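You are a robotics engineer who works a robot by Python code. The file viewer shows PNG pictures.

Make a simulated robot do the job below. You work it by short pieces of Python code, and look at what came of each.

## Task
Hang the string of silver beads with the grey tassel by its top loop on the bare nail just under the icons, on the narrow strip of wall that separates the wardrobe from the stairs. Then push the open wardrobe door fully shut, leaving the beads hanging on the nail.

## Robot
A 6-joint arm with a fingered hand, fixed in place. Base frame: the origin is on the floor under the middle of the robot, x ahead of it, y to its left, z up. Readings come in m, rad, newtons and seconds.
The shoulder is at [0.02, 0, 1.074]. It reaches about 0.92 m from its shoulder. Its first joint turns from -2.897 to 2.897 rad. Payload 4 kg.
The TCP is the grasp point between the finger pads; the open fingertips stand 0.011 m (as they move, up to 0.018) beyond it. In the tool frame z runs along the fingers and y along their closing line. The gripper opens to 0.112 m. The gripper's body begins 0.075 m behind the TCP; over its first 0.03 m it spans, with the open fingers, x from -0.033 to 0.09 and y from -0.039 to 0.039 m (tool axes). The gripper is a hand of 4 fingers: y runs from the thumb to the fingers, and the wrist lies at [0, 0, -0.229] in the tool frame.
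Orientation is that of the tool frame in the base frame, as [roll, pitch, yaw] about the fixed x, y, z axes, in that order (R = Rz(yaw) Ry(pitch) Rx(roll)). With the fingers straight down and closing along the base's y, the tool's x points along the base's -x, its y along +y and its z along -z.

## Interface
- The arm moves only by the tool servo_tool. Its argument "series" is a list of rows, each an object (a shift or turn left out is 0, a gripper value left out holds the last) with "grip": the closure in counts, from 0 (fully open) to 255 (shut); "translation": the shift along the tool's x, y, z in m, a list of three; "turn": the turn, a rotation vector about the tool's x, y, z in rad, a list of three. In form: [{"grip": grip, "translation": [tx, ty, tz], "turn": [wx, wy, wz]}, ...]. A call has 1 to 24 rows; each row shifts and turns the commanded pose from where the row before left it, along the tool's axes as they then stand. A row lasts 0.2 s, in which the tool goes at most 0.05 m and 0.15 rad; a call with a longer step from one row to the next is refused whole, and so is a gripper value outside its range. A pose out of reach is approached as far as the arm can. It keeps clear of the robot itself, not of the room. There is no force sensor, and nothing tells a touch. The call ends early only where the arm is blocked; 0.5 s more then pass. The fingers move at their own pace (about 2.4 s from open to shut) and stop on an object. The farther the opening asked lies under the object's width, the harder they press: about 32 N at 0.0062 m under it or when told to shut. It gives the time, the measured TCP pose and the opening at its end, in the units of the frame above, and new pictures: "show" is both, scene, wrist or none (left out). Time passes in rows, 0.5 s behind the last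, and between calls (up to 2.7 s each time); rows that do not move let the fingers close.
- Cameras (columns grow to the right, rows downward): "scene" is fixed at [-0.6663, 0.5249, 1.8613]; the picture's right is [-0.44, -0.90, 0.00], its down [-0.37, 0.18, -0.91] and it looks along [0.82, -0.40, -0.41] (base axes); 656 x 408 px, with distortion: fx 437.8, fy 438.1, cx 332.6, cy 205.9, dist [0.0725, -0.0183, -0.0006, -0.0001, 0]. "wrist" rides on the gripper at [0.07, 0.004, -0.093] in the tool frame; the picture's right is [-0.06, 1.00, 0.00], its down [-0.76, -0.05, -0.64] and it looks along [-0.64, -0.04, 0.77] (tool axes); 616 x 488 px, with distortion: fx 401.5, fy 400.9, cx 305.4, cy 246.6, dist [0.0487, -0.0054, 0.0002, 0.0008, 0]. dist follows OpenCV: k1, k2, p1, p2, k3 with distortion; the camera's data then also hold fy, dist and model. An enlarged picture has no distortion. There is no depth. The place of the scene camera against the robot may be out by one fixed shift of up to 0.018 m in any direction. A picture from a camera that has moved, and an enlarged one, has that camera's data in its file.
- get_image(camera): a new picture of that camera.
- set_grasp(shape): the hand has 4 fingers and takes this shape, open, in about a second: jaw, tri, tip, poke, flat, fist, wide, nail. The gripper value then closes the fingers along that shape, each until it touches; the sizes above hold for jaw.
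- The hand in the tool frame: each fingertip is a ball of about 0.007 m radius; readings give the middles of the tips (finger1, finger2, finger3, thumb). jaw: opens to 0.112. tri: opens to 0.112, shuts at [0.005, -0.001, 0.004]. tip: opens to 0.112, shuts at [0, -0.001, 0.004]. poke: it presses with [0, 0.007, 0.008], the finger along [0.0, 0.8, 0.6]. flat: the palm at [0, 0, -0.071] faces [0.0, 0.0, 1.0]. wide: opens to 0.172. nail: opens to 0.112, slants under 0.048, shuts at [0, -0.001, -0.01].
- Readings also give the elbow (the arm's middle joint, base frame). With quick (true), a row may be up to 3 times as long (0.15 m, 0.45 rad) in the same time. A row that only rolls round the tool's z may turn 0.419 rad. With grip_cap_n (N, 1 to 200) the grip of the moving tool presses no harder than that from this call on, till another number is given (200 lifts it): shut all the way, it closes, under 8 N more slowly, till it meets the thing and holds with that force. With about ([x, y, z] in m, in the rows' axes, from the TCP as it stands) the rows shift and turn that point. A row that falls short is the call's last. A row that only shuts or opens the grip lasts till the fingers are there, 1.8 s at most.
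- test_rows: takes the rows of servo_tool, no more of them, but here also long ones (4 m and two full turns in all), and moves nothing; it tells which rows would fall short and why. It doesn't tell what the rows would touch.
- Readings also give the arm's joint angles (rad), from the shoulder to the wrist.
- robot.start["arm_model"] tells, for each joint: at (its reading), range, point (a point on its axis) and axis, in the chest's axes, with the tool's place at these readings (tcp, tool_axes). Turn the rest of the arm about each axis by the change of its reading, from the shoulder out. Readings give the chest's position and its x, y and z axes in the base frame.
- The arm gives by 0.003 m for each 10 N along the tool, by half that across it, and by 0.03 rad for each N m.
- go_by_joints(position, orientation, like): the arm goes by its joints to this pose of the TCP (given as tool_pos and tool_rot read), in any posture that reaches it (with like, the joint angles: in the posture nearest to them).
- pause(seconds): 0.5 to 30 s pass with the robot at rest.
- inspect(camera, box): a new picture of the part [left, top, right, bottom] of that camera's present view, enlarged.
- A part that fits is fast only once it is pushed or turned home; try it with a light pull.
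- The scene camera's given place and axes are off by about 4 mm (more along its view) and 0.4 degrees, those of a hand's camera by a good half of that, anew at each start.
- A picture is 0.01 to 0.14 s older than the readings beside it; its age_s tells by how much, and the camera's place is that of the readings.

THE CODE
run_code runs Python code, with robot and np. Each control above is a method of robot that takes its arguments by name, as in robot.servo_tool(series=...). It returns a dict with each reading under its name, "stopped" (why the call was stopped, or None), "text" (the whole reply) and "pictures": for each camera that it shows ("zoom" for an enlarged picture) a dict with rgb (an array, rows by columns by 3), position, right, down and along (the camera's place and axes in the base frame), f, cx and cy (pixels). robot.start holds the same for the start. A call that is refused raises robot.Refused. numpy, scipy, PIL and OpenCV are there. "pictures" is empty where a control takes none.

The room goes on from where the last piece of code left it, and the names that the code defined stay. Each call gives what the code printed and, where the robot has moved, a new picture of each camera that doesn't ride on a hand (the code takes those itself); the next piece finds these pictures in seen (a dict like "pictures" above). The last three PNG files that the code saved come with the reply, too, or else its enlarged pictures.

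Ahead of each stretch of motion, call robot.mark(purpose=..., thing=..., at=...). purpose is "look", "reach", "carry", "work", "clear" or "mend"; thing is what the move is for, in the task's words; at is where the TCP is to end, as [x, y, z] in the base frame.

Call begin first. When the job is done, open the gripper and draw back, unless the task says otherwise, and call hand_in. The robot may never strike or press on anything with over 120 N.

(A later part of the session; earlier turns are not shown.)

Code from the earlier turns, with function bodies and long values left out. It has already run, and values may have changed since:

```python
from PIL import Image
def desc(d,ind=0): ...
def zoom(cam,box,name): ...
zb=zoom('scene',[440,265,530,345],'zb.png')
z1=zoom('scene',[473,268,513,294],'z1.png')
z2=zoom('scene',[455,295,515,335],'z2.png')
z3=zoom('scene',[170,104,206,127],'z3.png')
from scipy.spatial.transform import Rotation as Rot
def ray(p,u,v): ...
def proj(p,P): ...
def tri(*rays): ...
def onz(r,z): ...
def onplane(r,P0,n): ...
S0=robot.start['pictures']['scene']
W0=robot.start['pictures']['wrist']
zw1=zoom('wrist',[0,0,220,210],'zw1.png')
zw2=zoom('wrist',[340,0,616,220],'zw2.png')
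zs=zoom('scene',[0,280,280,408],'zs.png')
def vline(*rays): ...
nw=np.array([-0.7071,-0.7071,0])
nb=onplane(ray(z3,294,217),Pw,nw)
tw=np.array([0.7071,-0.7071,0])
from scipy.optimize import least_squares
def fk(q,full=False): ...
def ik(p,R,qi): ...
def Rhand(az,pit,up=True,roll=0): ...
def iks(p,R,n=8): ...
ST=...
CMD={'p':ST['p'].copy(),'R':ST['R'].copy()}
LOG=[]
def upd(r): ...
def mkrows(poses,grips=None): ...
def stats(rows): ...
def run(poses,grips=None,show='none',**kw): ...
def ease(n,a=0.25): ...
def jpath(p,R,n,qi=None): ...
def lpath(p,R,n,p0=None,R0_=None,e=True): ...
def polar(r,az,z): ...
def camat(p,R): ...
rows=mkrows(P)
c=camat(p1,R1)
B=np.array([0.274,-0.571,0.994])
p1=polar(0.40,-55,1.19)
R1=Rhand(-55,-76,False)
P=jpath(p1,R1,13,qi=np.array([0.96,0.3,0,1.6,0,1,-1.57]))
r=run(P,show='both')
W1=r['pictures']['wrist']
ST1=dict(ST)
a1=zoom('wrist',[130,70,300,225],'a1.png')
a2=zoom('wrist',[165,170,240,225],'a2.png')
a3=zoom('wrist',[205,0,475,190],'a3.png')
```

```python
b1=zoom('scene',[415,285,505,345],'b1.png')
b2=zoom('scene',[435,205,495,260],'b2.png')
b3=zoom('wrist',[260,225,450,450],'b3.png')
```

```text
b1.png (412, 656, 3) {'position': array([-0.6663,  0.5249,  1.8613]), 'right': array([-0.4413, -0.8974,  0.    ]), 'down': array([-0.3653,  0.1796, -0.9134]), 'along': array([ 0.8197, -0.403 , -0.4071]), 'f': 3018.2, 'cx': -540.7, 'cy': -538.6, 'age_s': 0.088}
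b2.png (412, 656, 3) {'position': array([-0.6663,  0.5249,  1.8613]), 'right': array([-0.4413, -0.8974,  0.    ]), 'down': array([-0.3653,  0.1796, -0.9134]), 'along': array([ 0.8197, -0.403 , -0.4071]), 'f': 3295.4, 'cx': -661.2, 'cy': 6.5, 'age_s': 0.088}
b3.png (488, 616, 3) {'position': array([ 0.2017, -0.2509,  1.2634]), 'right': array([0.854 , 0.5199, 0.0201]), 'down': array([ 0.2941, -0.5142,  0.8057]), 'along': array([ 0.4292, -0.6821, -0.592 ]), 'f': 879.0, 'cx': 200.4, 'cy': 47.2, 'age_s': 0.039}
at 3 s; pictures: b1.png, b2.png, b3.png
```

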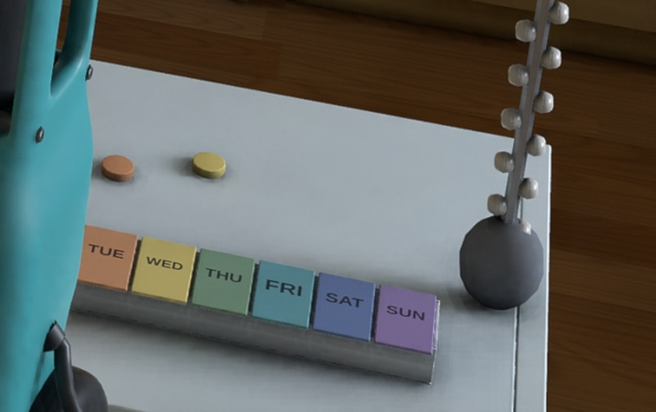

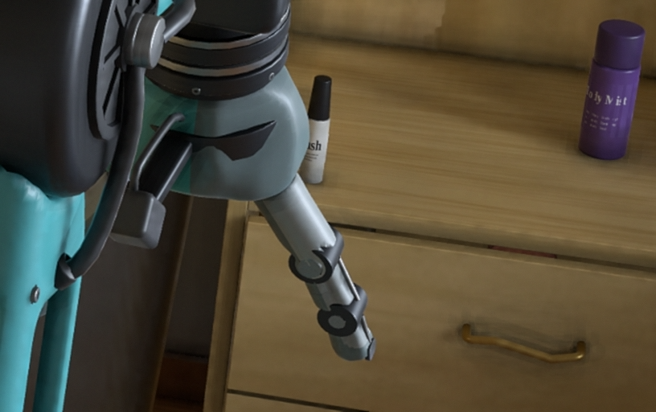

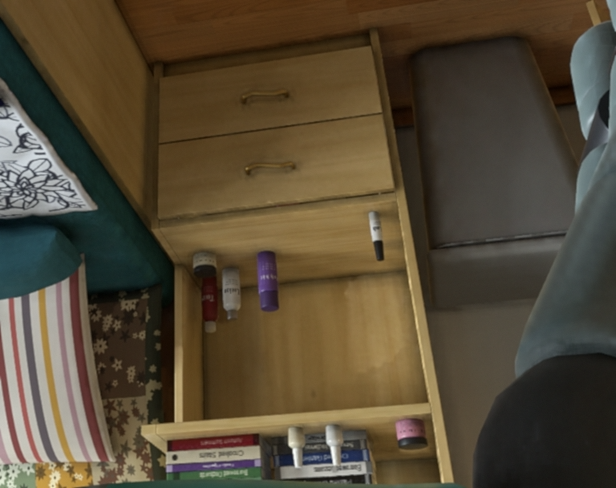

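```python
Rs=Rot.from_euler('xyz',robot.start['tool_rot']).as_matrix(); ps=np.array(robot.start['tool_pos'])
OBS={
'orange':[(zw1,51,292),(a3,402,193),(b1,117,164)],
'yellow':[(a3,324,240),(b1,209,162)],
'cBL':[(zw1,146,467),(a3,564,300)],
'cBLs':[(zw1,124,457),(a3,541,304)],
'cBR':[(a3,91,393),(b1,551,146)],
'WED':[(zw1,22,137),(a3,311,44),(b1,164,264)],
'TUE':[(zw1,76,174),(a3,375,27),(b1,106,251)],
'SUN':[(a3,72,104),(b1,406,313)],
'FRI':[(a3,188,75),(b1,283,290)],
'apex':[(a2,275,378),(z1,332,146)],
'wL':[(z1,267,202),(a2,372,257)],
'wR':[(z1,373,219),(a2,214,287)],
'rodtop':[(z1,320,211),(a2,293,274)],
'b1':[(z1,281,235),(a2,351,217)],
'b2':[(z1,340,297),(a2,263,161)],
'b3':[(z1,264,338),(a2,377,66)],
'tassel':[(z2,335,293),(a1,322,90)],
'purple':[(b2,621,27),(b3,269,305)],
'polish':[(b2,322,77),(b3,380,259)],
'floorA':[(W0,203,298),(S0,331.5,296)],
}
def isscene(p): return np.linalg.norm(np.array(p['position'])-np.array(S0['position']))<1e-3
CAL={'x':np.zeros(12)}
def corr(p,x=None):
    x=CAL['x'] if x is None else x
    c={k:v for k,v in p.items() if k!='rgb'}
    M=np.c_[p['right'],p['down'],p['along']]
    if isscene(p): dp,dr=x[0:3],x[3:6]; c['position']=np.array(p['position'])+dp
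    else: dp,dr=x[6:9],x[9:12]; c['position']=np.array(p['position'])+M@dp
    M=M@Rot.from_rotvec(dr).as_matrix()
    c['right'],c['down'],c['along']=M.T
    return c
EXTRA=[]
def ba(OBS,verbose=True):
    names=list(OBS)
    X0=np.array([tri(*[ray(corr(p),u,v) for p,u,v in OBS[n]])[0] for n in names])
    def f(x):
        X=x[12:].reshape(-1,3);res=[]
        for n,Xi in zip(names,X):
            for p,u,v in OBS[n]:
                sig=np.hypot(1.2,p['f']*0.0007)*(3 if n in('tassel','floorA') else 1)
                res+=list((proj(corr(p,x),Xi)-[u,v])/sig)
            if n.startswith('floor'): res.append(Xi[2]/0.003)
        for p,Xk,u,v,s in EXTRA: res+=list((proj(corr(p,x),Xk)-[u,v])/s)
        res+=list(x[0:3]/0.009)+list(x[3:6]/0.005)+list(x[6:9]/0.002)+list(x[9:12]/0.003)
        return np.array(res)
    s=least_squares(f,np.r_[CAL['x'],X0.ravel()])
    CAL['x']=s.x[:12];X=dict(zip(names,s.x[12:].reshape(-1,3)))
    cov=np.linalg.inv(s.jac.T@s.jac);sd=np.sqrt(np.diag(cov))
    print('cal',s.x[:12],'\nsd',sd[:12],'cost',s.cost)
    if verbose:
        for i,n in enumerate(names): print(n,X[n],sd[12+3*i:15+3*i],[np.round(proj(corr(p),X[n])-[u,v],1).tolist() for p,u,v in OBS[n]])
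    return X
X=ba(OBS)
T=ST1['p']+ST1['R']@ST1['tips'][3]
print('thumb in b2',proj(b2,T),proj(corr(b2),T))
```

```text
cal [-0.0042 -0.0026 -0.0011 -0.0017 -0.0013  0.0009  0.0003 -0.0008 -0.0009
  0.0004 -0.0034 -0.0014] 
sd [0.0066 0.0064 0.0053 0.003  0.003  0.0042 0.0016 0.0017 0.0018 0.0024
 0.0022 0.002 ] cost 3.5567812974926487
orange [ 0.4608 -0.4614  0.7587] [0.0032 0.0034 0.0047] [[-0.1, -0.2], [0.3, 0.2], [0.1, 0.4]]
yellow [ 0.4395 -0.512   0.7579] [0.0036 0.0041 0.0057] [[-0.0, 0.0], [-0.0, 0.0]]
cBL [ 0.6128 -0.4711  0.7483] [0.0045 0.0038 0.0051] [[-0.4, 1.3], [-0.4, -1.0]]
cBLs [ 0.5988 -0.4798  0.7529] [0.0045 0.0039 0.0052] [[-0.1, 0.3], [-0.1, -0.2]]
cBR [ 0.3702 -0.7128  0.7492] [0.0031 0.0055 0.0056] [[-0.1, 0.2], [-0.4, 0.3]]
WED [ 0.3578 -0.4127  0.7781] [0.0024 0.0028 0.0044] [[-0.1, -0.1], [0.3, 0.0], [0.4, 0.2]]
TUE [ 0.3799 -0.3894  0.7798] [0.0025 0.0026 0.0043] [[0.3, -0.7], [0.1, 0.5], [-0.5, -0.6]]
SUN [ 0.2662 -0.5014  0.7802] [0.0019 0.0032 0.0046] [[-0.2, 0.1], [-0.6, 0.2]]
FRI [ 0.312  -0.4578  0.7779] [0.0021 0.003  0.0047] [[0.3, -0.2], [1.2, -0.2]]
apex [ 0.275  -0.5766  0.9852] [0.0021 0.0044 0.0038] [[0.0, -0.1], [0.5, -0.6]]
wL [ 0.2821 -0.5673  0.9687] [0.0021 0.0043 0.0039] [[0.5, -0.5], [0.1, -0.1]]
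wR [ 0.2667 -0.5838  0.9679] [0.002  0.0043 0.0038] [[-1.2, 1.5], [-0.1, 0.3]]
rodtop [ 0.2747 -0.576   0.9681] [0.0021 0.0043 0.0039] [[0.3, -0.4], [0.0, -0.1]]
b1 [ 0.2794 -0.5703  0.9605] [0.0021 0.0042 0.004 ] [[0.3, -0.3], [0.0, -0.1]]
b2 [ 0.2691 -0.5806  0.9466] [0.002  0.0042 0.0039] [[-0.3, 0.3], [-0.0, 0.1]]
b3 [ 0.2794 -0.5705  0.9323] [0.002  0.0041 0.004 ] [[0.3, -0.2], [0.0, -0.0]]
tassel [ 0.2756 -0.5786  0.7796] [0.003  0.0061 0.008 ] [[0.4, -0.2], [0.1, -0.1]]
purple [ 1.3573 -1.832   0.5569] [0.0475 0.0601 0.0302] [[0.4, 0.9], [0.4, 0.5]]
polish [ 1.3901 -1.4923  0.5634] [0.0904 0.0917 0.0553] [[-0.8, -0.9], [-0.6, -0.4]]
floorA [ 1.6714 -0.5961  0.    ] [0.0234 0.0172 0.003 ] [[-1.5, -0.9], [-2.4, -0.6]]
thumb in b2 [362.1516 349.0732] [355.2449 337.0439]
at 3 s; pictures: none, as the robot has not moved
```

```python
def cr(p,u,v): return ray(corr(p),u,v)
e1,res=vline(cr(zs,552,410),cr(zs,508,2),cr(z3,578,410),cr(z3,527,2),cr(zw2,117,270),cr(zw2,197,486));print('wall right edge',e1,res)
e2,res=vline(cr(zs,502,410),cr(zs,441,2),cr(z3,113,410),cr(z3,54,2),cr(zw2,190,168),cr(zw2,355,415));print('wardrobe edge',e2,res)
e3,res=vline(cr(zs,467,410),cr(zs,402,2),cr(zw2,270,168),cr(zw2,382,292));print('hinge',e3,res)
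print(onz(cr(zw2,190,168),0),onz(cr(zw2,231,128),0),onz(cr(W0,203,298),0),onz(cr(W0,385,122),0))
Pw=np.r_[e1,0]
nb=onplane(cr(z3,294,217),Pw,nw); nh=onplane(cr(z3,372,222),nb,tw);print(nb,nh,nh-nb)
B=X['apex'].copy()
def wallpose(p,R,tilt=7,d=0.012,yaw=90.0):
    Rw=Rot.from_rotvec(np.radians(tilt)*np.array([-0.7071,0.7071,0])).as_matrix()@Rot.from_euler('z',yaw,degrees=True).as_matrix()
    return nb+nw*d+[0,0,0.011]+Rw@(p-B),Rw@R
def margin(q): return round(0.694-np.sqrt(0.39**2+0.304**2+2*0.39*0.304*np.cos(q[3]-0.219)),4)
for az in(-54,-56,-58,-60):
  for pit in (15,17,19):
    R=Rhand(az,pit,False);p=B-[0,0,0.067]-R[:,2]*0.007
    q,e=ik(p,R,[1.15,1.3,0,1.9,0.3,-1.9,-1.2])
    pw,Rw=wallpose(p,R)
    q2,e2_=ik(pw,Rw,[-0.3,0.7,0,0.7,-0.3,0,-1.5])
    print(az,pit,q.round(2),round(e,4),'housing z',(p+R@[0.09,0,-0.105]).round(3),'|',q2.round(2),round(e2_,4),'margin',margin(q2))
```

```text
wall right edge [0.8099 0.2714] [-0.005   0.0046  0.0003  0.0001 -0.0013  0.0013]
wardrobe edge [0.6768 0.3775] [-0.0013 -0.0009  0.0009  0.0013 -0.001   0.001 ]
hinge [0.6214 0.4338] [-0.0023  0.0023  0.0005 -0.0005]
[0.6726 0.3755 0.    ] [0.6203 0.4276 0.    ] [ 1.6784 -0.5902  0.    ] [0.8175 0.2634 0.    ]
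[0.7512 0.3301 1.5548] [0.7386 0.3176 1.5551] [-0.0126 -0.0126  0.0003]
-54 15 [ 1.16  1.29  0.    1.9   0.61 -1.95 -0.93] 0.0 housing z [ 0.225 -0.508  0.802] | [-0.28  0.73  0.    0.52 -0.36  0.16 -1.48] 0.0 margin 0.008
-54 17 [ 1.17  1.31  0.    1.87  0.58 -1.97 -0.97] 0.0 housing z [ 0.227 -0.511  0.799] | [-0.28  0.71  0.    0.59 -0.35  0.08 -1.5 ] 0.0 margin 0.0117
-54 19 [ 1.17  1.32  0.    1.85  0.54 -2.   -0.99] 0.0 housing z [ 0.23  -0.515  0.797] | [-0.28  0.7   0.    0.64 -0.35  0.   -1.51] 0.0 margin 0.0151
-56 15 [ 1.16  1.28  0.    1.91  0.52 -1.93 -1.03] 0.0 housing z [ 0.227 -0.506  0.802] | [-0.3   0.7   0.    0.58 -0.3   0.13 -1.51] 0.0 margin 0.0111
-56 17 [ 1.16  1.3   0.    1.89  0.49 -1.96 -1.06] 0.0 housing z [ 0.23  -0.51   0.799] | [-0.3   0.69  0.    0.64 -0.3   0.06 -1.52] 0.0 margin 0.0148
-56 19 [ 1.17  1.32  0.    1.86  0.46 -1.98 -1.08] 0.0 housing z [ 0.232 -0.513  0.797] | [-0.3   0.68  0.    0.68 -0.29 -0.01 -1.53] 0.0 margin 0.0181
-58 15 [ 1.16  1.27  0.    1.92  0.42 -1.91 -1.13] 0.0 housing z [ 0.23  -0.505  0.802] | [-0.32  0.68  0.    0.62 -0.24  0.12 -1.53] 0.0 margin 0.0137
-58 17 [ 1.16  1.29  0.    1.9   0.4  -1.94 -1.16] 0.0 housing z [ 0.232 -0.508  0.799] | [-0.32  0.67  0.    0.67 -0.24  0.04 -1.54] 0.0 margin 0.0173
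-58 19 [ 1.16  1.31  0.    1.87  0.37 -1.97 -1.18] 0.0 housing z [ 0.234 -0.512  0.797] | [-0.32  0.67  0.    0.71 -0.24 -0.03 -1.55] 0.0 margin 0.0206
-60 15 [ 1.15  1.26  0.    1.93  0.32 -1.9  -1.24] 0.0 housing z [ 0.233 -0.503  0.802] | [-0.34  0.67  0.    0.65 -0.19  0.1  -1.56] 0.0 margin 0.0158
-60 17 [ 1.16  1.28  0.    1.91  0.3  -1.93 -1.25] 0.0 housing z [ 0.235 -0.507  0.799] | [-0.34  0.66  0.    0.7  -0.19  0.03 -1.56] 0.0 margin 0.0194
-60 19 [ 1.16  1.3   0.    1.88  0.28 -1.96 -1.27] 0.0 housing z [ 0.237 -0.51   0.797] | [-0.34  0.66  0.    0.73 -0.19 -0.04 -1.57] 0.0 margin 0.0226
at 3 s; pictures: none, as the robot has not moved
```

```python
Rg=Rhand(-57,17,False); G=np.array([0.2745,-0.5757,0.9184]); pg=G-Rg[:,2]*0.007
h=np.array([np.cos(np.radians(-57)),np.sin(np.radians(-57)),0])
p2=pg-h*0.06+[0,0,0.018];R2=Rhand(-57,3,False)
P=jpath(p2,R2,18,qi=np.array([1.16,1.1,0,2.1,0.4,-1.8,-1.1]))
rows=mkrows(P);print(stats(rows));print(robot.test_rows(series=rows)['text'])
for p,R in P: print(p,'to rod',round((G-p)@h,3),'lat',round((G-p)@np.array([-h[1],h[0],0]),3),'pitch',round(np.degrees(np.arcsin(R[2,2]))),'housing',p+R@[0.09,0,-0.105])
q=np.array([1.16,1.1,0,2.1,0.4,-1.8,-1.1])
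for p,R in lpath(pg,Rg,6,p2,R2):
    q,e=ik(p,R,q);print(q,e,p+R@[0.09,0,-0.105])
```

```text
ik [ 0.9599  0.0199  0.      1.838   0.      1.0394 -1.5709] 2.6692920720792564e-10 [ 1.1679  1.1122  0.      2.2473  0.5782 -1.8911 -1.0072] 3.081952952534269e-08
(18, np.float64(0.04957984284318124), np.float64(0.13142026084556999))
every row is in reach
fingertips at the last pose, as now bent (base frame): [[0.294, -0.491, 0.917], [0.293, -0.49, 0.936], [0.293, -0.489, 0.955], [0.187, -0.557, 0.935]]
[ 0.2512 -0.3331  1.1865] to rod 0.216 lat -0.113 pitch -75 housing [ 0.1871 -0.2393  1.2653]
[ 0.2561 -0.3492  1.1762] to rod 0.2 lat -0.108 pitch -73 housing [ 0.1935 -0.2511  1.2509]
[ 0.2623 -0.3756  1.1592] to rod 0.174 lat -0.099 pitch -70 housing [ 0.2029 -0.2706  1.2268]
[ 0.2677 -0.4111  1.1361] to rod 0.142 lat -0.084 pitch -65 housing [ 0.2133 -0.2976  1.1934]
[ 0.2693 -0.4524  1.1088] to rod 0.106 lat -0.063 pitch -59 housing [ 0.2218 -0.33    1.1522]
[ 0.2662 -0.4904  1.0827] to rod 0.076 lat -0.039 pitch -52 housing [ 0.2257 -0.3613  1.1112]
[ 0.2597 -0.5231  1.0592] to rod 0.052 lat -0.016 pitch -46 housing [ 0.2253 -0.3897  1.072 ]
[ 0.2515 -0.5496  1.0382] to rod 0.034 lat 0.005 pitch -39 housing [ 0.2215 -0.4146  1.0352]
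[ 0.243  -0.5696  1.0198] to rod 0.022 lat 0.023 pitch -33 housing [ 0.2154 -0.4354  1.001 ]
[ 0.2355 -0.5827  1.0036] to rod 0.015 lat 0.037 pitch -26 housing [ 0.2081 -0.4515  0.9697]
[ 0.2301 -0.5888  0.9893] to rod 0.013 lat 0.044 pitch -20 housing [ 0.2007 -0.4625  0.9412]
[ 0.2274 -0.5876  0.9762] to rod 0.016 lat 0.046 pitch -14 housing [ 0.194  -0.4681  0.9153]
[ 0.2275 -0.5793  0.9641] to rod 0.023 lat 0.041 pitch -9 housing [ 0.1888 -0.4678  0.8919]
[ 0.2299 -0.5642  0.953 ] to rod 0.034 lat 0.031 pitch -4 housing [ 0.1854 -0.4618  0.8714]
[ 0.2332 -0.5474  0.9445] to rod 0.046 lat 0.019 pitch -1 housing [ 0.184  -0.4529  0.8563]
[ 0.2359 -0.5328  0.9387] to rod 0.057 lat 0.009 pitch 1 housing [ 0.1836 -0.4441  0.8464]
[ 0.2376 -0.5231  0.9354] to rod 0.064 lat 0.002 pitch 3 housing [ 0.1836 -0.438   0.8408]
[ 0.2382 -0.5198  0.9344] to rod 0.067 lat -0.0 pitch 3 housing [ 0.1836 -0.4358  0.839 ]
[ 1.168   1.125   0.      2.2241  0.5651 -1.8979 -1.0178] 2.3018798640801615e-09 [ 0.187  -0.441   0.8358]
[ 1.1678  1.1606  0.      2.1583  0.5319 -1.9146 -1.044 ] 3.577506648641473e-07 [ 0.1964 -0.4554  0.8274]
[ 1.1666  1.2     0.      2.0827  0.4998 -1.9299 -1.0682] 5.220491064423261e-07 [ 0.2067 -0.4713  0.8185]
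[ 1.1646  1.2403  0.      2.0028  0.4715 -1.9418 -1.0884] 3.2888731798690385e-07 [ 0.2172 -0.4875  0.8099]
[ 1.1622  1.2781  0.      1.9255  0.4485 -1.9496 -1.104 ] 6.496827777615522e-08 [ 0.2269 -0.5025  0.8023]
[ 1.1613  1.292   0.      1.8964  0.4407 -1.9516 -1.109 ] 1.6953321696612368e-11 [ 0.2305 -0.5079  0.7996]
at 3 s; pictures: scene
```

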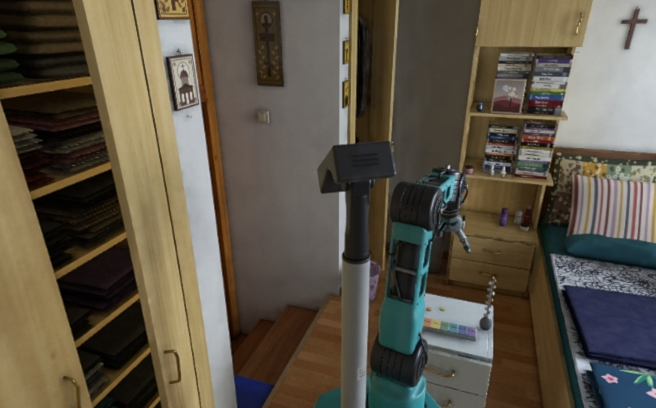

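```python
P=lpath(p2,R2,16)
rows=mkrows(P);print(stats(rows));print(robot.test_rows(series=rows)['text'])
q=ST['q'].copy()
for p,R in P:
    q,e=ik(p,R,q);pts=fk(q,True)[2]
    print(p,'to rod',round((G-p)@h,3),'pitch',round(np.degrees(np.arcsin(R[2,2]))),q.round(2),round(e,4),'wrist',pts[5].round(3))
```

```text
(16, np.float64(0.02666485677347721), np.float64(0.11493163239792052))
would fall short: row 12, 13, 14, 15 (row 12: joint 3, 6 at its end (1 is at the shoulder); short by 0.027 m and 0.122 rad; another posture of the arm reaches the last pose)
fingertips at the last pose, as now bent (base frame): [[0.294, -0.491, 0.916], [0.294, -0.49, 0.935], [0.293, -0.489, 0.954], [0.187, -0.557, 0.935]]
[ 0.2493 -0.3297  1.1873] to rod 0.22 pitch -75 [ 0.96  0.02  0.    1.85 -0.    1.01 -1.57] 0.0 wrist [ 0.216 -0.282  1.408]
[ 0.249  -0.3357  1.1793] to rod 0.215 pitch -73 [ 0.97  0.01  0.    1.9  -0.01  0.93 -1.58] 0.0 wrist [ 0.21  -0.28   1.398]
[ 0.2484 -0.3457  1.166 ] to rod 0.207 pitch -69 [ 1.    0.    0.    1.97 -0.01  0.8  -1.59] 0.0 wrist [ 0.201 -0.277  1.379]
[ 0.2476 -0.3597  1.1473] to rod 0.196 pitch -63 [ 1.03  0.    0.    2.07 -0.03  0.6  -1.61] 0.0 wrist [ 0.189 -0.273  1.351]
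[ 0.2466 -0.3758  1.126 ] to rod 0.183 pitch -56 [ 1.06  0.02  0.    2.17 -0.05  0.36 -1.63] 0.0 wrist [ 0.175 -0.27   1.316]
[ 0.2457 -0.3918  1.1047] to rod 0.17 pitch -50 [ 1.1   0.06  0.    2.27 -0.08  0.11 -1.67] 0.0 wrist [ 0.163 -0.269  1.279]
[ 0.2447 -0.4078  1.0834] to rod 0.157 pitch -43 [ 1.15  0.13  0.    2.36 -0.12 -0.15 -1.71] 0.0 wrist [ 0.152 -0.269  1.24 ]
[ 0.2438 -0.4238  1.0621] to rod 0.144 pitch -36 [ 1.2   0.22  0.    2.43 -0.19 -0.42 -1.79] 0.0 wrist [ 0.142 -0.271  1.198]
[ 0.2429 -0.4398  1.0408] to rod 0.131 pitch -30 [ 1.26  0.35  0.    2.48 -0.31 -0.69 -1.92] 0.0 wrist [ 0.133 -0.275  1.155]
[ 0.2419 -0.4558  1.0195] to rod 0.118 pitch -23 [ 1.35  0.52  0.    2.5  -0.59 -0.94 -2.22] 0.0 wrist [ 0.126 -0.281  1.11 ]
[ 0.241  -0.4718  0.9982] to rod 0.105 pitch -17 [ 1.48  0.82  0.    2.52 -1.3  -1.08 -3.  ] 0.0019 wrist [ 0.121 -0.29   1.066]
[ 0.24   -0.4878  0.9769] to rod 0.092 pitch -10 [ 1.48  0.9   0.    2.41 -1.34 -1.09 -3.  ] 0.0286 wrist [ 0.126 -0.316  1.043]
[ 0.2392 -0.5018  0.9583] to rod 0.081 pitch -4 [ 1.48  0.97  0.    2.29 -1.37 -1.08 -3.  ] 0.0505 wrist [ 0.128 -0.341  1.02 ]
[ 0.2386 -0.5118  0.945 ] to rod 0.073 pitch 0 [ 1.48  1.04  0.    2.2  -1.4  -1.08 -3.  ] 0.0651 wrist [ 0.13  -0.359  1.   ]
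[ 0.2383 -0.5178  0.937 ] to rod 0.068 pitch 2 [ 1.48  1.08  0.    2.14 -1.42 -1.07 -3.  ] 0.0733 wrist [ 0.13  -0.371  0.987]
[ 0.2382 -0.5198  0.9344] to rod 0.067 pitch 3 [ 1.48  1.09  0.    2.12 -1.42 -1.07 -3.  ] 0.0759 wrist [ 0.13  -0.375  0.982]
at 3 s; pictures: scene
```

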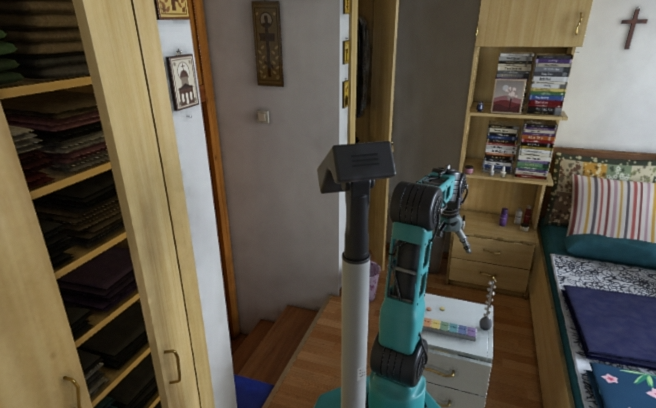

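```python
def planar(q1,q5,q7,rad,z,pit,qi):
    def f(x):
        q=np.array([q1,x[0],0,x[1],q5,x[2],q7]);p,R=fk(q)
        u=np.array([np.cos(-q1),np.sin(-q1),0])
        return [(p-[0.02,0,0])@u-rad,p[2]-z,0.3*(np.arctan2(R[2,2],R[:,2]@u)-pit)]
    s=least_squares(f,[qi[1],qi[3],qi[5]]);x=s.x
    return np.array([q1,x[0],0,x[1],q5,x[2],q7]),np.linalg.norm(s.fun)
def prm(q):
    p,R=fk(q);u=np.array([np.cos(-q[0]),np.sin(-q[0]),0])
    return np.array([(p-[0.02,0,0])@u,p[2],np.arctan2(R[2,2],R[:,2]@u)])
sm=lambda t:(lambda u:u*u*(3-2*u))(np.clip(t,0,1))
qa,_=ik(CMD['p'],CMD['R'],ST['q'])
p2=pg-h*0.055+[0,0,0.014];R2=Rhand(-59,7,False)
qb,_=ik(p2,R2,[1.16,1.1,0,2.1,0.4,-1.8,-1.1]);print(qb)
A_,B_=prm(qa),prm(qb)
n=18;P=[];q=qa
for k,s in enumerate(ease(n)):
    w=sm((k+1-12.5)/(n-12.5))
    pr=A_+(B_-A_)*s
    q,e=planar(qa[0]+(qb[0]-qa[0])*sm(s*1.15),qb[4]*w,qa[6]+(qb[6]-qa[6])*w,*pr,q)
    p,R=fk(q);P.append((p,R))
    print(p,'to rod',round((G-p)@h,3),'lat',round((G-p)@np.array([-h[1],h[0],0]),3),'pitch',round(np.degrees(np.arcsin(R[2,2]))),q.round(2),round(e,4))
rows=mkrows(P);print(stats(rows));print(robot.test_rows(series=rows)['text'])
```

```text
[ 1.1745  1.1499  0.      2.2041  0.414  -1.935  -1.1635]
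[ 0.2502 -0.3288  1.1878] to rod 0.22 lat -0.114 pitch -75 [ 0.96  0.02  0.    1.85  0.    1.02 -1.57] 0.0
[ 0.2523 -0.3324  1.1814] to rod 0.216 lat -0.114 pitch -73 [ 0.96  0.01  0.    1.88  0.    0.95 -1.57] 0.0
[ 0.2551 -0.339   1.1707] to rod 0.209 lat -0.113 pitch -70 [ 0.96  0.01  0.    1.94  0.    0.84 -1.57] 0.0
[ 0.2576 -0.3491  1.1557] to rod 0.199 lat -0.109 pitch -65 [ 0.97  0.    0.    2.02  0.    0.68 -1.57] 0.0
[ 0.2584 -0.3631  1.137 ] to rod 0.187 lat -0.102 pitch -59 [ 0.99  0.01  0.    2.12  0.    0.47 -1.57] 0.0
[ 0.257  -0.3789  1.1178] to rod 0.175 lat -0.093 pitch -53 [ 1.01  0.04  0.    2.22  0.    0.24 -1.57] 0.0
[ 0.2537 -0.3955  1.0986] to rod 0.162 lat -0.081 pitch -47 [ 1.04  0.08  0.    2.3   0.    0.   -1.57] 0.0
[ 0.249  -0.4126  1.0793] to rod 0.151 lat -0.067 pitch -41 [ 1.06  0.15  0.    2.38  0.   -0.25 -1.57] 0.0
[ 0.2434 -0.4298  1.0601] to rod 0.139 lat -0.053 pitch -34 [ 1.09  0.24  0.    2.44  0.   -0.51 -1.57] 0.0
[ 0.2377 -0.4466  1.0409] to rod 0.128 lat -0.039 pitch -28 [ 1.12  0.35  0.    2.48  0.   -0.77 -1.57] 0.0
[ 0.2327 -0.4628  1.0216] to rod 0.117 lat -0.026 pitch -22 [ 1.14  0.49  0.    2.5   0.   -1.03 -1.57] 0.0
[ 0.2292 -0.4781  1.0024] to rod 0.107 lat -0.015 pitch -16 [ 1.16  0.63  0.    2.49  0.   -1.27 -1.57] 0.0
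[ 0.2275 -0.4924  0.9832] to rod 0.095 lat -0.006 pitch -10 [ 1.17  0.77  0.    2.45  0.01 -1.49 -1.56] 0.0
[ 0.227  -0.5058  0.9645] to rod 0.085 lat 0.002 pitch -4 [ 1.17  0.91  0.    2.39  0.08 -1.66 -1.5 ] 0.0
[ 0.2299 -0.515   0.9495] to rod 0.075 lat 0.004 pitch 1 [ 1.17  1.01  0.    2.32  0.18 -1.79 -1.39] 0.0
[ 0.2345 -0.5206  0.9389] to rod 0.068 lat 0.004 pitch 4 [ 1.17  1.09  0.    2.26  0.29 -1.87 -1.29] 0.0
[ 0.239  -0.5233  0.9325] to rod 0.063 lat 0.001 pitch 6 [ 1.17  1.13  0.    2.22  0.38 -1.92 -1.2 ] 0.0
[ 0.2409 -0.524   0.9304] to rod 0.062 lat 0.0 pitch 7 [ 1.17  1.15  0.    2.2   0.41 -1.94 -1.16] 0.0
(18, np.float64(0.026373077283243004), np.float64(0.11079827919988341))
every row is in reach
fingertips at the last pose, as now bent (base frame): [[0.298, -0.497, 0.913], [0.297, -0.495, 0.932], [0.296, -0.494, 0.951], [0.188, -0.559, 0.931]]
at 3 s; pictures: scene
```

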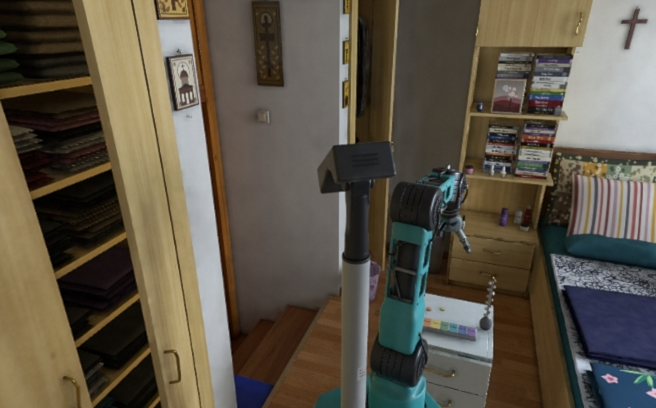

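```python
robot.mark(purpose='reach',thing='string of silver beads',at=pg.round(3).tolist())
r=run(P,grips=[min(115,10*i) for i in range(len(P))],show='both')
W2=r['pictures']['wrist'];S2=r['pictures']['scene'];ST2=dict(ST)
Image.fromarray(W2['rgb']).resize((1232,976),Image.LANCZOS).save('w2.png')
for n_ in('apex','rodtop','b1','b2','b3'): print(n_,proj(corr(W2),X[n_]))
c2=zoom('scene',[430,255,530,345],'c2.png')
```

```text
stopped None t 6.9 p [ 0.2419 -0.5243  0.9318] perr [ 0.001  -0.0003  0.0014] rerr [ 0.0026 -0.0034 -0.002 ] 
q [ 1.173  1.147  0.     2.206  0.405 -1.934 -1.168] gap 0.0618 tips [[0.0186, 0.0364, 0.0046], [-0.0005, 0.0371, 0.0052], [-0.019, 0.037, 0.0046], [-0.0003, -0.039, 0.0026]]
apex [316.4018 219.8911]
rodtop [314.7365 194.0309]
b1 [329.5922 183.44  ]
b2 [295.3933 154.4605]
b3 [327.5646 126.1563]
c2.png (412, 656, 3) {'position': array([-0.6663,  0.5249,  1.8613]), 'right': array([-0.4413, -0.8974,  0.    ]), 'down': array([-0.3653,  0.1796, -0.9134]), 'along': array([ 0.8197, -0.403 , -0.4071]), 'f': 2020.3, 'cx': -343.8, 'cy': -223.7, 'age_s': 0.06}
at 7 s; pictures: scene, w2.png, c2.png
```

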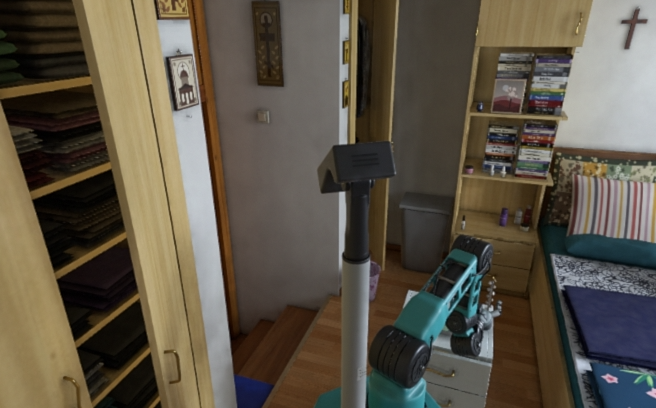

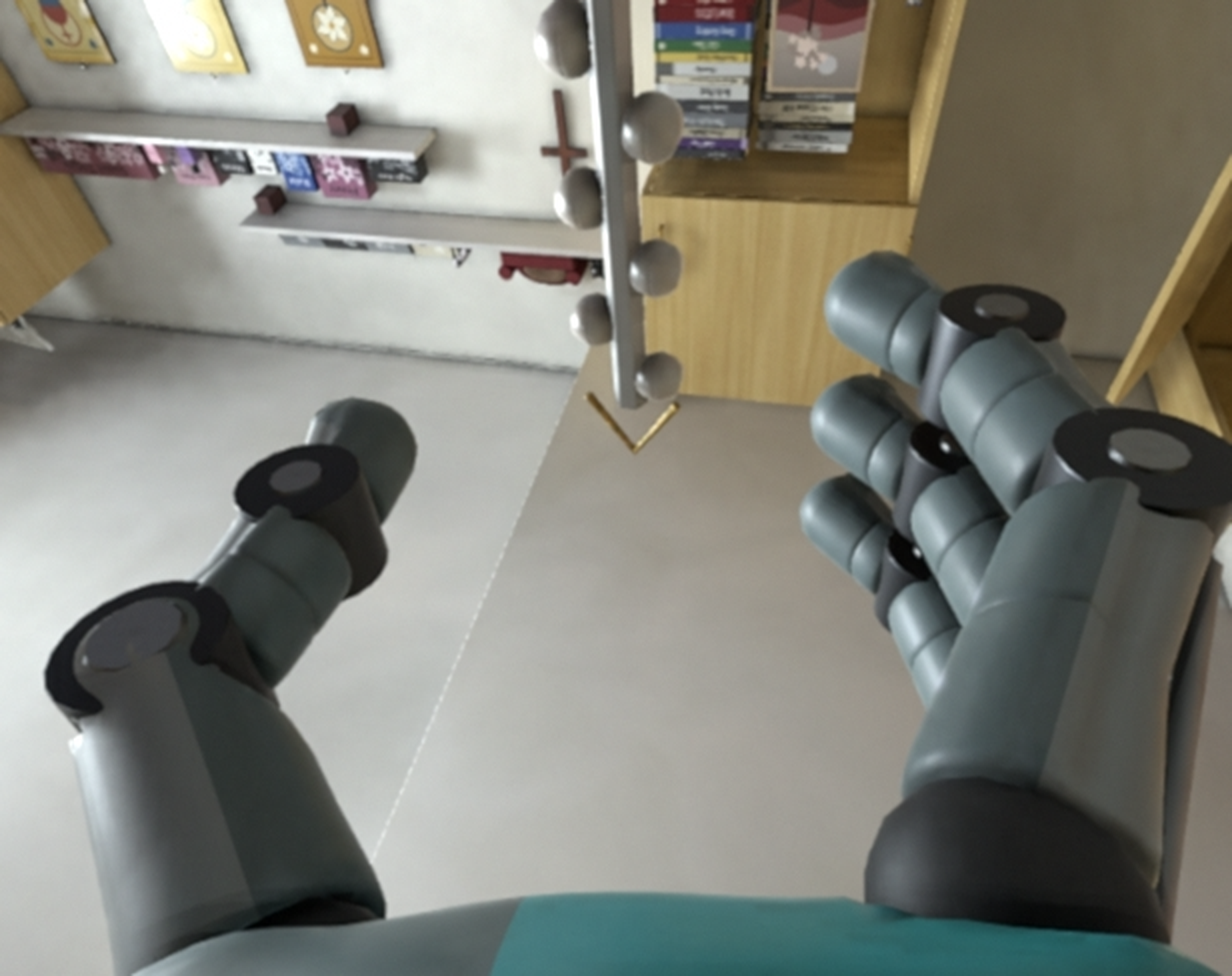

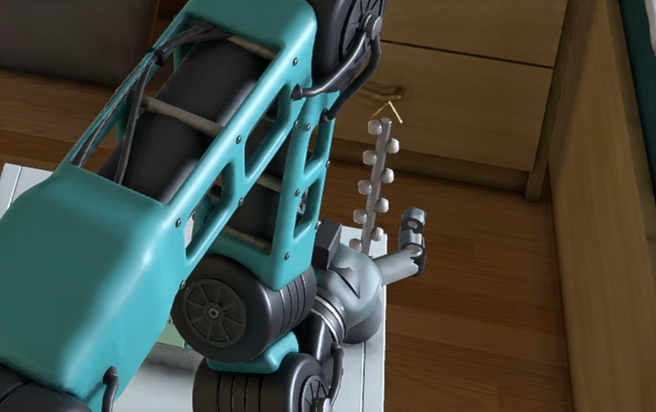

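```python
d1=zoom('wrist',[255,135,375,235],'d1.png')
d2=zoom('wrist',[215,0,405,155],'d2.png')
```

```text
d1.png (488, 616, 3) {'position': array([ 0.2025, -0.4499,  0.8492]), 'right': array([0.8514, 0.52  , 0.0684]), 'down': array([-0.4214,  0.6006,  0.6795]), 'along': array([ 0.3122, -0.6075,  0.7305]), 'f': 1962.5, 'cx': 261.1, 'cy': 544.1, 'age_s': 0.044}
d2.png (488, 616, 3) {'position': array([ 0.2025, -0.4499,  0.8492]), 'right': array([0.8514, 0.52  , 0.0684]), 'down': array([-0.4214,  0.6006,  0.6795]), 'along': array([ 0.3122, -0.6075,  0.7305]), 'f': 1291.0, 'cx': 293.5, 'cy': 781.0, 'age_s': 0.044}
at 7 s; pictures: d1.png, d2.png
```

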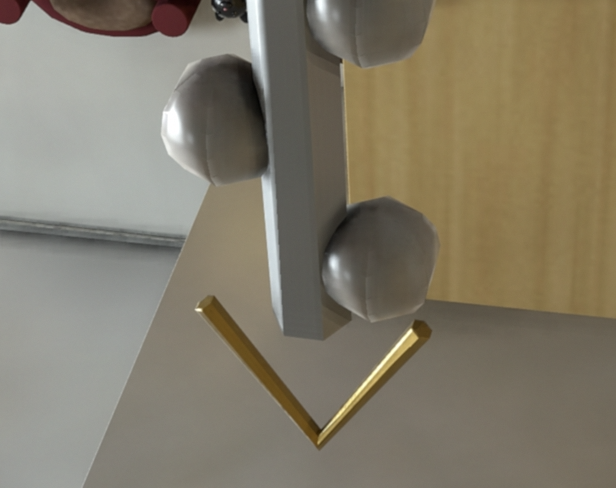

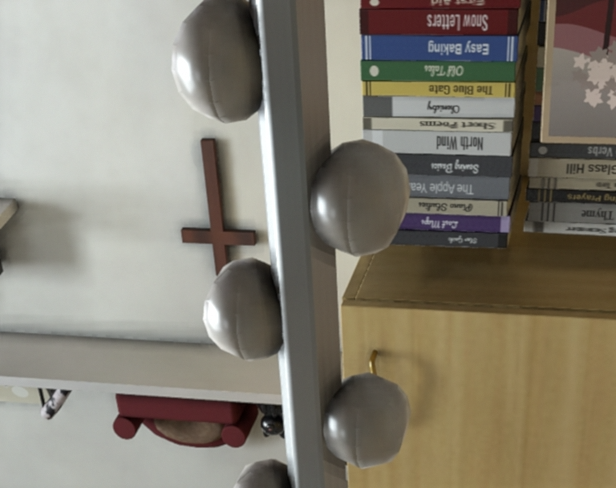

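```python
OBS['apex'].append((d1,319,443));OBS['wL'].append((d1,422,329));OBS['wR'].append((d1,206,304))
OBS['b1'].append((d1,381,259));OBS['b2'].append((d1,221,120));OBS['b3'].append((d2,366,421))
OBS['b4']=[(d2,248,308),(a1,262,313),(b1,551,58)]
OBS['b5']=[(d2,360,198),(a1,303,277),(b1,518,75)]
OBS['b6']=[(d2,221,60),(a1,271,261),(b1,543,102)]
for k in('b4','b5','b6'): print(k,tri(*[cr(*o) for o in OBS[k][:2]]), proj(corr(b1),tri(*[cr(*o) for o in OBS[k][:2]])[0]))
e_=zoom('scene',[596,0,656,55],'e.png')
```

```text
b4 (array([ 0.2688, -0.5786,  0.9208]), [0.00012032038268860337, 0.00012032038268867162]) [548.2406  55.2669]
b5 (array([ 0.2782, -0.5677,  0.907 ]), [0.00031527914428488494, 0.0003152791442848326]) [516.0511  72.8537]
b6 (array([ 0.2683, -0.578 ,  0.8937]), [8.414177757812046e-05, 8.414177757809136e-05]) [540.8046  98.3882]
e.png (412, 656, 3) {'position': array([-0.6663,  0.5249,  1.8613]), 'right': array([-0.4413, -0.8974,  0.    ]), 'down': array([-0.3653,  0.1796, -0.9134]), 'along': array([ 0.8197, -0.403 , -0.4071]), 'f': 3359.1, 'cx': -1839.5, 'cy': 1524.6, 'age_s': 0.06}
at 7 s; pictures: e.png
```

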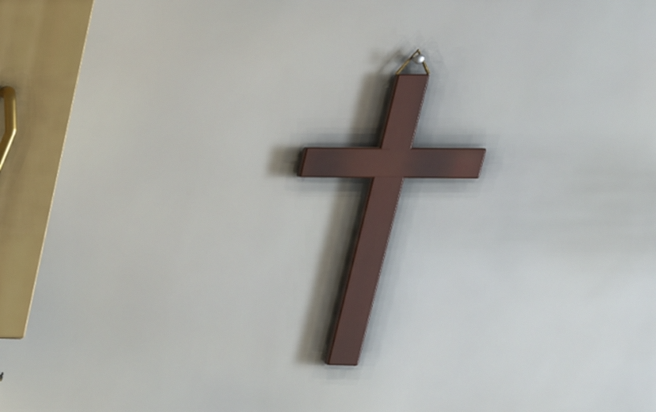

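```python
OBS['cross']=[(e_,393,163),(d2,218,237)]
X=ba(OBS)
for p,st in((W2,ST2),):
    for t in st['tips']: print(t,2*proj(corr(p),st['p']+st['R']@t))
print('thumb c2',proj(corr(c2),ST2['p']+ST2['R']@ST2['tips'][3]),'thumb b2',proj(corr(b2),T))
```

```text
cal [-0.0028 -0.0033 -0.0009 -0.0011 -0.0014  0.0008  0.0005  0.0004 -0.0031
 -0.0002 -0.003  -0.0011] 
sd [0.0046 0.0059 0.0045 0.0023 0.0026 0.0023 0.0013 0.0013 0.0012 0.0021
 0.0013 0.0019] cost 6.235099200380301
orange [ 0.4602 -0.4601  0.7622] [0.002  0.0025 0.003 ] [[-0.2, -0.2], [0.4, 0.2], [0.1, 0.6]]
yellow [ 0.4389 -0.5104  0.7617] [0.0027 0.0031 0.0043] [[0.0, -0.0], [0.1, -0.0]]
cBL [ 0.6121 -0.4698  0.7517] [0.0033 0.0031 0.0039] [[-0.4, 1.2], [-0.4, -1.0]]
cBLs [ 0.5981 -0.4785  0.7563] [0.0032 0.0031 0.0038] [[-0.1, 0.2], [-0.1, -0.2]]
cBR [ 0.3697 -0.7107  0.7531] [0.0024 0.0038 0.0039] [[-0.1, 0.1], [-0.4, 0.3]]
WED [ 0.3574 -0.4114  0.7815] [0.0014 0.002  0.0026] [[-0.1, -0.1], [0.3, 0.0], [0.4, 0.4]]
TUE [ 0.3795 -0.3882  0.7833] [0.0015 0.0019 0.0026] [[0.3, -0.8], [0.2, 0.5], [-0.4, -0.4]]
SUN [ 0.266  -0.4998  0.7838] [0.0013 0.002  0.0029] [[-0.1, 0.1], [-0.5, 0.2]]
FRI [ 0.3117 -0.4564  0.7815] [0.0015 0.002  0.0031] [[0.4, -0.2], [1.3, -0.2]]
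apex [ 0.2743 -0.5743  0.9888] [0.0012 0.0007 0.0016] [[-1.5, -0.1], [0.4, -1.1], [0.6, -0.2]]
wL [ 0.2817 -0.5661  0.9713] [0.0012 0.0008 0.0015] [[2.6, 0.7], [-1.4, 0.1], [0.7, -0.1]]
wR [ 0.2666 -0.5816  0.9713] [0.0012 0.0008 0.0015] [[-2.8, 0.8], [2.0, 0.3], [-0.9, 0.2]]
rodtop [ 0.2743 -0.5741  0.9713] [0.0014 0.0022 0.0023] [[0.4, -0.4], [0.0, -0.1]]
b1 [ 0.279  -0.5689  0.9633] [0.0012 0.0008 0.0015] [[1.4, 0.5], [-0.2, 0.0], [0.2, -0.0]]
b2 [ 0.269  -0.5791  0.9494] [0.0012 0.0008 0.0014] [[-0.2, 0.9], [1.7, 0.1], [-0.6, 0.2]]
b3 [ 0.2789 -0.5687  0.9356] [0.0012 0.0008 0.0013] [[1.1, -0.1], [-1.1, 0.1], [0.4, -0.1]]
tassel [ 0.2753 -0.5769  0.7833] [0.0027 0.0053 0.0071] [[0.5, -0.3], [0.1, -0.1]]
purple [ 1.3549 -1.8274  0.5619] [0.0407 0.0511 0.0253] [[0.4, 0.8], [0.4, 0.4]]
polish [ 1.3871 -1.488   0.5686] [0.078  0.0787 0.0474] [[-0.8, -0.9], [-0.6, -0.4]]
floorA [ 1.6753 -0.597   0.    ] [0.0232 0.0168 0.003 ] [[-1.5, -0.9], [-2.5, -0.5]]
b4 [ 0.2691 -0.5791  0.9216] [0.0012 0.0009 0.0013] [[-0.1, -0.0], [0.1, -0.0], [-0.9, -0.6]]
b5 [ 0.2787 -0.5682  0.9076] [0.0012 0.0009 0.0012] [[0.1, -0.0], [-0.3, 0.1], [-0.4, 0.1]]
b6 [ 0.2687 -0.5788  0.894 ] [0.0012 0.001  0.0011] [[-0.2, 0.0], [0.4, -0.2], [-0.4, -0.9]]
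cross [ 1.1065 -2.2952  1.7581] [0.0069 0.0125 0.0069] [[0.1, 0.0], [0.1, 0.0]]
[0.0186 0.0364 0.0046] [869.6438 314.6986]
[-0.0005  0.0371  0.0052] [855.2424 425.8024]
[-0.019   0.037   0.0046] [841.0514 518.1562]
[-0.0003 -0.039   0.0026] [361.8221 460.5528]
thumb c2 [413.8382 216.1607] thumb b2 [356.6139 341.4247]
at 7 s; pictures: none, as the robot has not moved
```

```python
G=np.array([0.274,-0.5737,0.9216]); Rg=Rhand(-56.5,17,False); pg=G-Rg[:,2]*0.0045
off=ST['p']-CMD['p']; Roff=ST['R']@CMD['R'].T
P=lpath(pg-off,Roff.T@Rg,7)
rows=mkrows(P);print(stats(rows));t=robot.test_rows(series=rows)['text'];print(t)
assert 'every row' in t
robot.mark(purpose='reach',thing='string of silver beads',at=pg.round(3).tolist())
r=run(P,grips=[115,120,125,130,135,140,145],show='both')
W3=r['pictures']['wrist'];S3=r['pictures']['scene'];ST3=dict(ST)
im=Image.fromarray(W3['rgb']).resize((1232,976),Image.LANCZOS)
from PIL import ImageDraw
dr=ImageDraw.Draw(im)
for n_ in('apex','b1','b2','b3','b4','b5','b6'):
    u,v=2*proj(corr(W3),X[n_])+0.5;dr.ellipse([u-3,v-3,u+3,v+3],fill='red');print(n_,ST['R'].T@(X[n_]-ST['p']))
im.save('w3.png')
c3=zoom('scene',[455,260,530,330],'c3.png')
```

```text
(7, np.float64(0.010630665807068618), np.float64(0.034433587924187256))
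every row is in reach
fingertips at the last pose, as now bent (base frame): [[0.308, -0.557, 0.903], [0.305, -0.552, 0.921], [0.302, -0.548, 0.939], [0.24, -0.593, 0.921]]
stopped None t 8.7 p [ 0.2714 -0.57    0.9205] perr [ 0.0008 -0.0002  0.0017] rerr [-0.0007 -0.0003  0.0065] 
q [ 1.161  1.288  0.     1.895  0.48  -1.958 -1.072] gap 0.0492 tips [[0.0192, 0.0318, 0.0045], [-0.0006, 0.0319, 0.0041], [-0.0191, 0.0319, 0.005], [0.0006, -0.0322, 0.0021]]
apex [-0.0638 -0.0003  0.025 ]
b1 [-0.04    0.0068  0.0157]
b2 [-0.0258 -0.0072  0.0144]
b3 [-0.0135  0.0068  0.0074]
b4 [ 0.0008 -0.007   0.0063]
b5 [ 0.013   0.0071 -0.0013]
b6 [ 0.0271 -0.007  -0.0023]
c3.png (412, 656, 3) {'position': array([-0.6663,  0.5249,  1.8613]), 'right': array([-0.4413, -0.8974,  0.    ]), 'down': array([-0.3653,  0.1796, -0.9134]), 'along': array([ 0.8197, -0.403 , -0.4071]), 'f': 2595.5, 'cx': -608.0, 'cy': -316.3, 'age_s': 0.074}
at 9 s; pictures: scene, w3.png, c3.png
```

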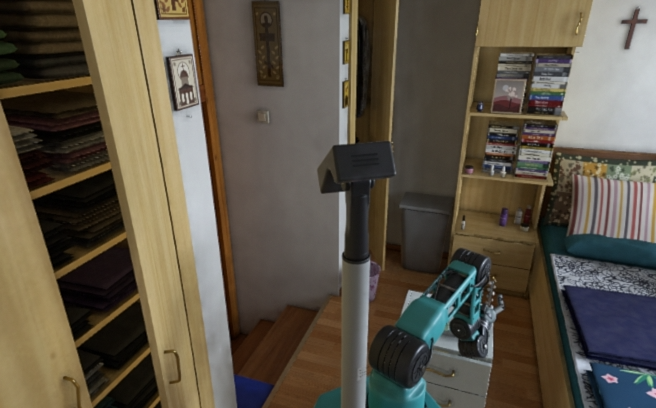

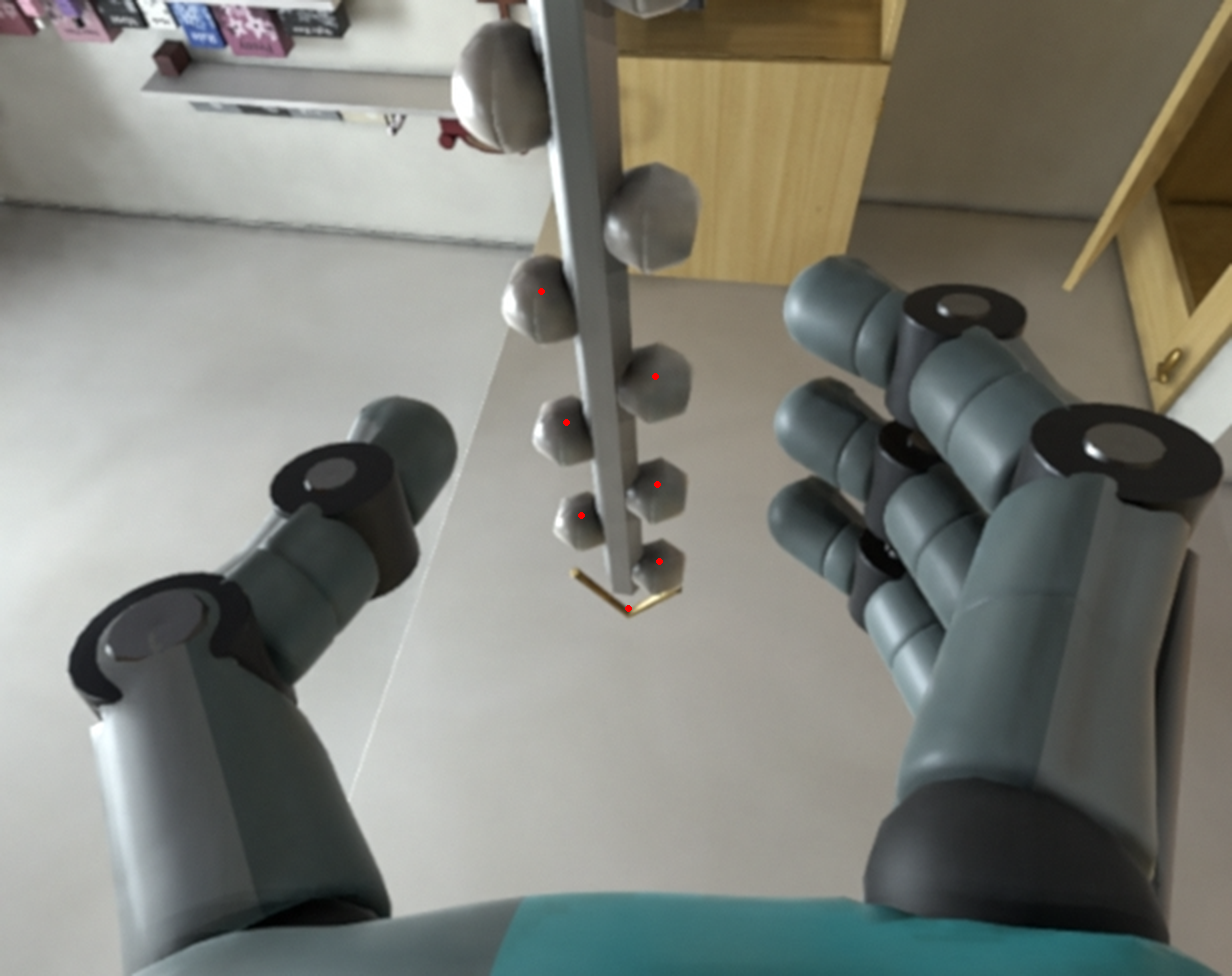

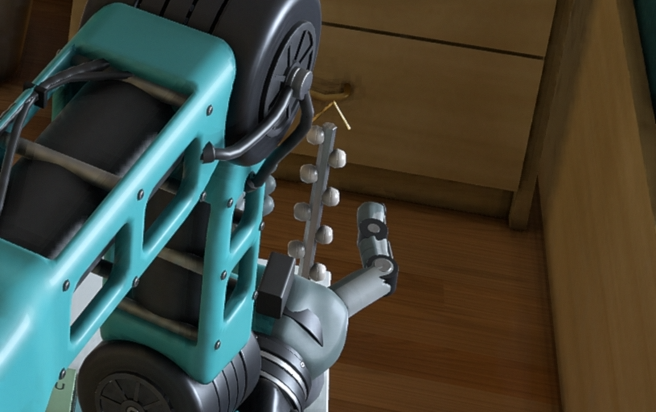

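```python
r=run([(CMD['p'],CMD['R'])]*2,grips=[255,255],show='both',grip_cap_n=10)
W4=r['pictures']['wrist'];S4=r['pictures']['scene'];ST4=dict(ST)
Image.fromarray(W4['rgb']).resize((1232,976),Image.LANCZOS).save('w4.png')
c4=zoom('scene',[455,260,530,330],'c4.png')
```

```text
stopped None t 11.4 p [ 0.2713 -0.57    0.9206] perr [ 0.0007 -0.0002  0.0018] rerr [-0.0007 -0.0003  0.0065] 
q [ 1.162  1.288  0.     1.897  0.478 -1.958 -1.072] gap 0.0012 tips [[0.019, 0.0077, 0.0052], [0.0, 0.009, 0.0045], [-0.0197, 0.0062, 0.0042], [-0.0003, -0.0079, 0.0032]]
c4.png (412, 656, 3) {'position': array([-0.6663,  0.5249,  1.8613]), 'right': array([-0.4413, -0.8974,  0.    ]), 'down': array([-0.3653,  0.1796, -0.9134]), 'along': array([ 0.8197, -0.403 , -0.4071]), 'f': 2595.5, 'cx': -608.0, 'cy': -316.3, 'age_s': 0.037}
at 11 s; pictures: scene, w4.png, c4.png
```

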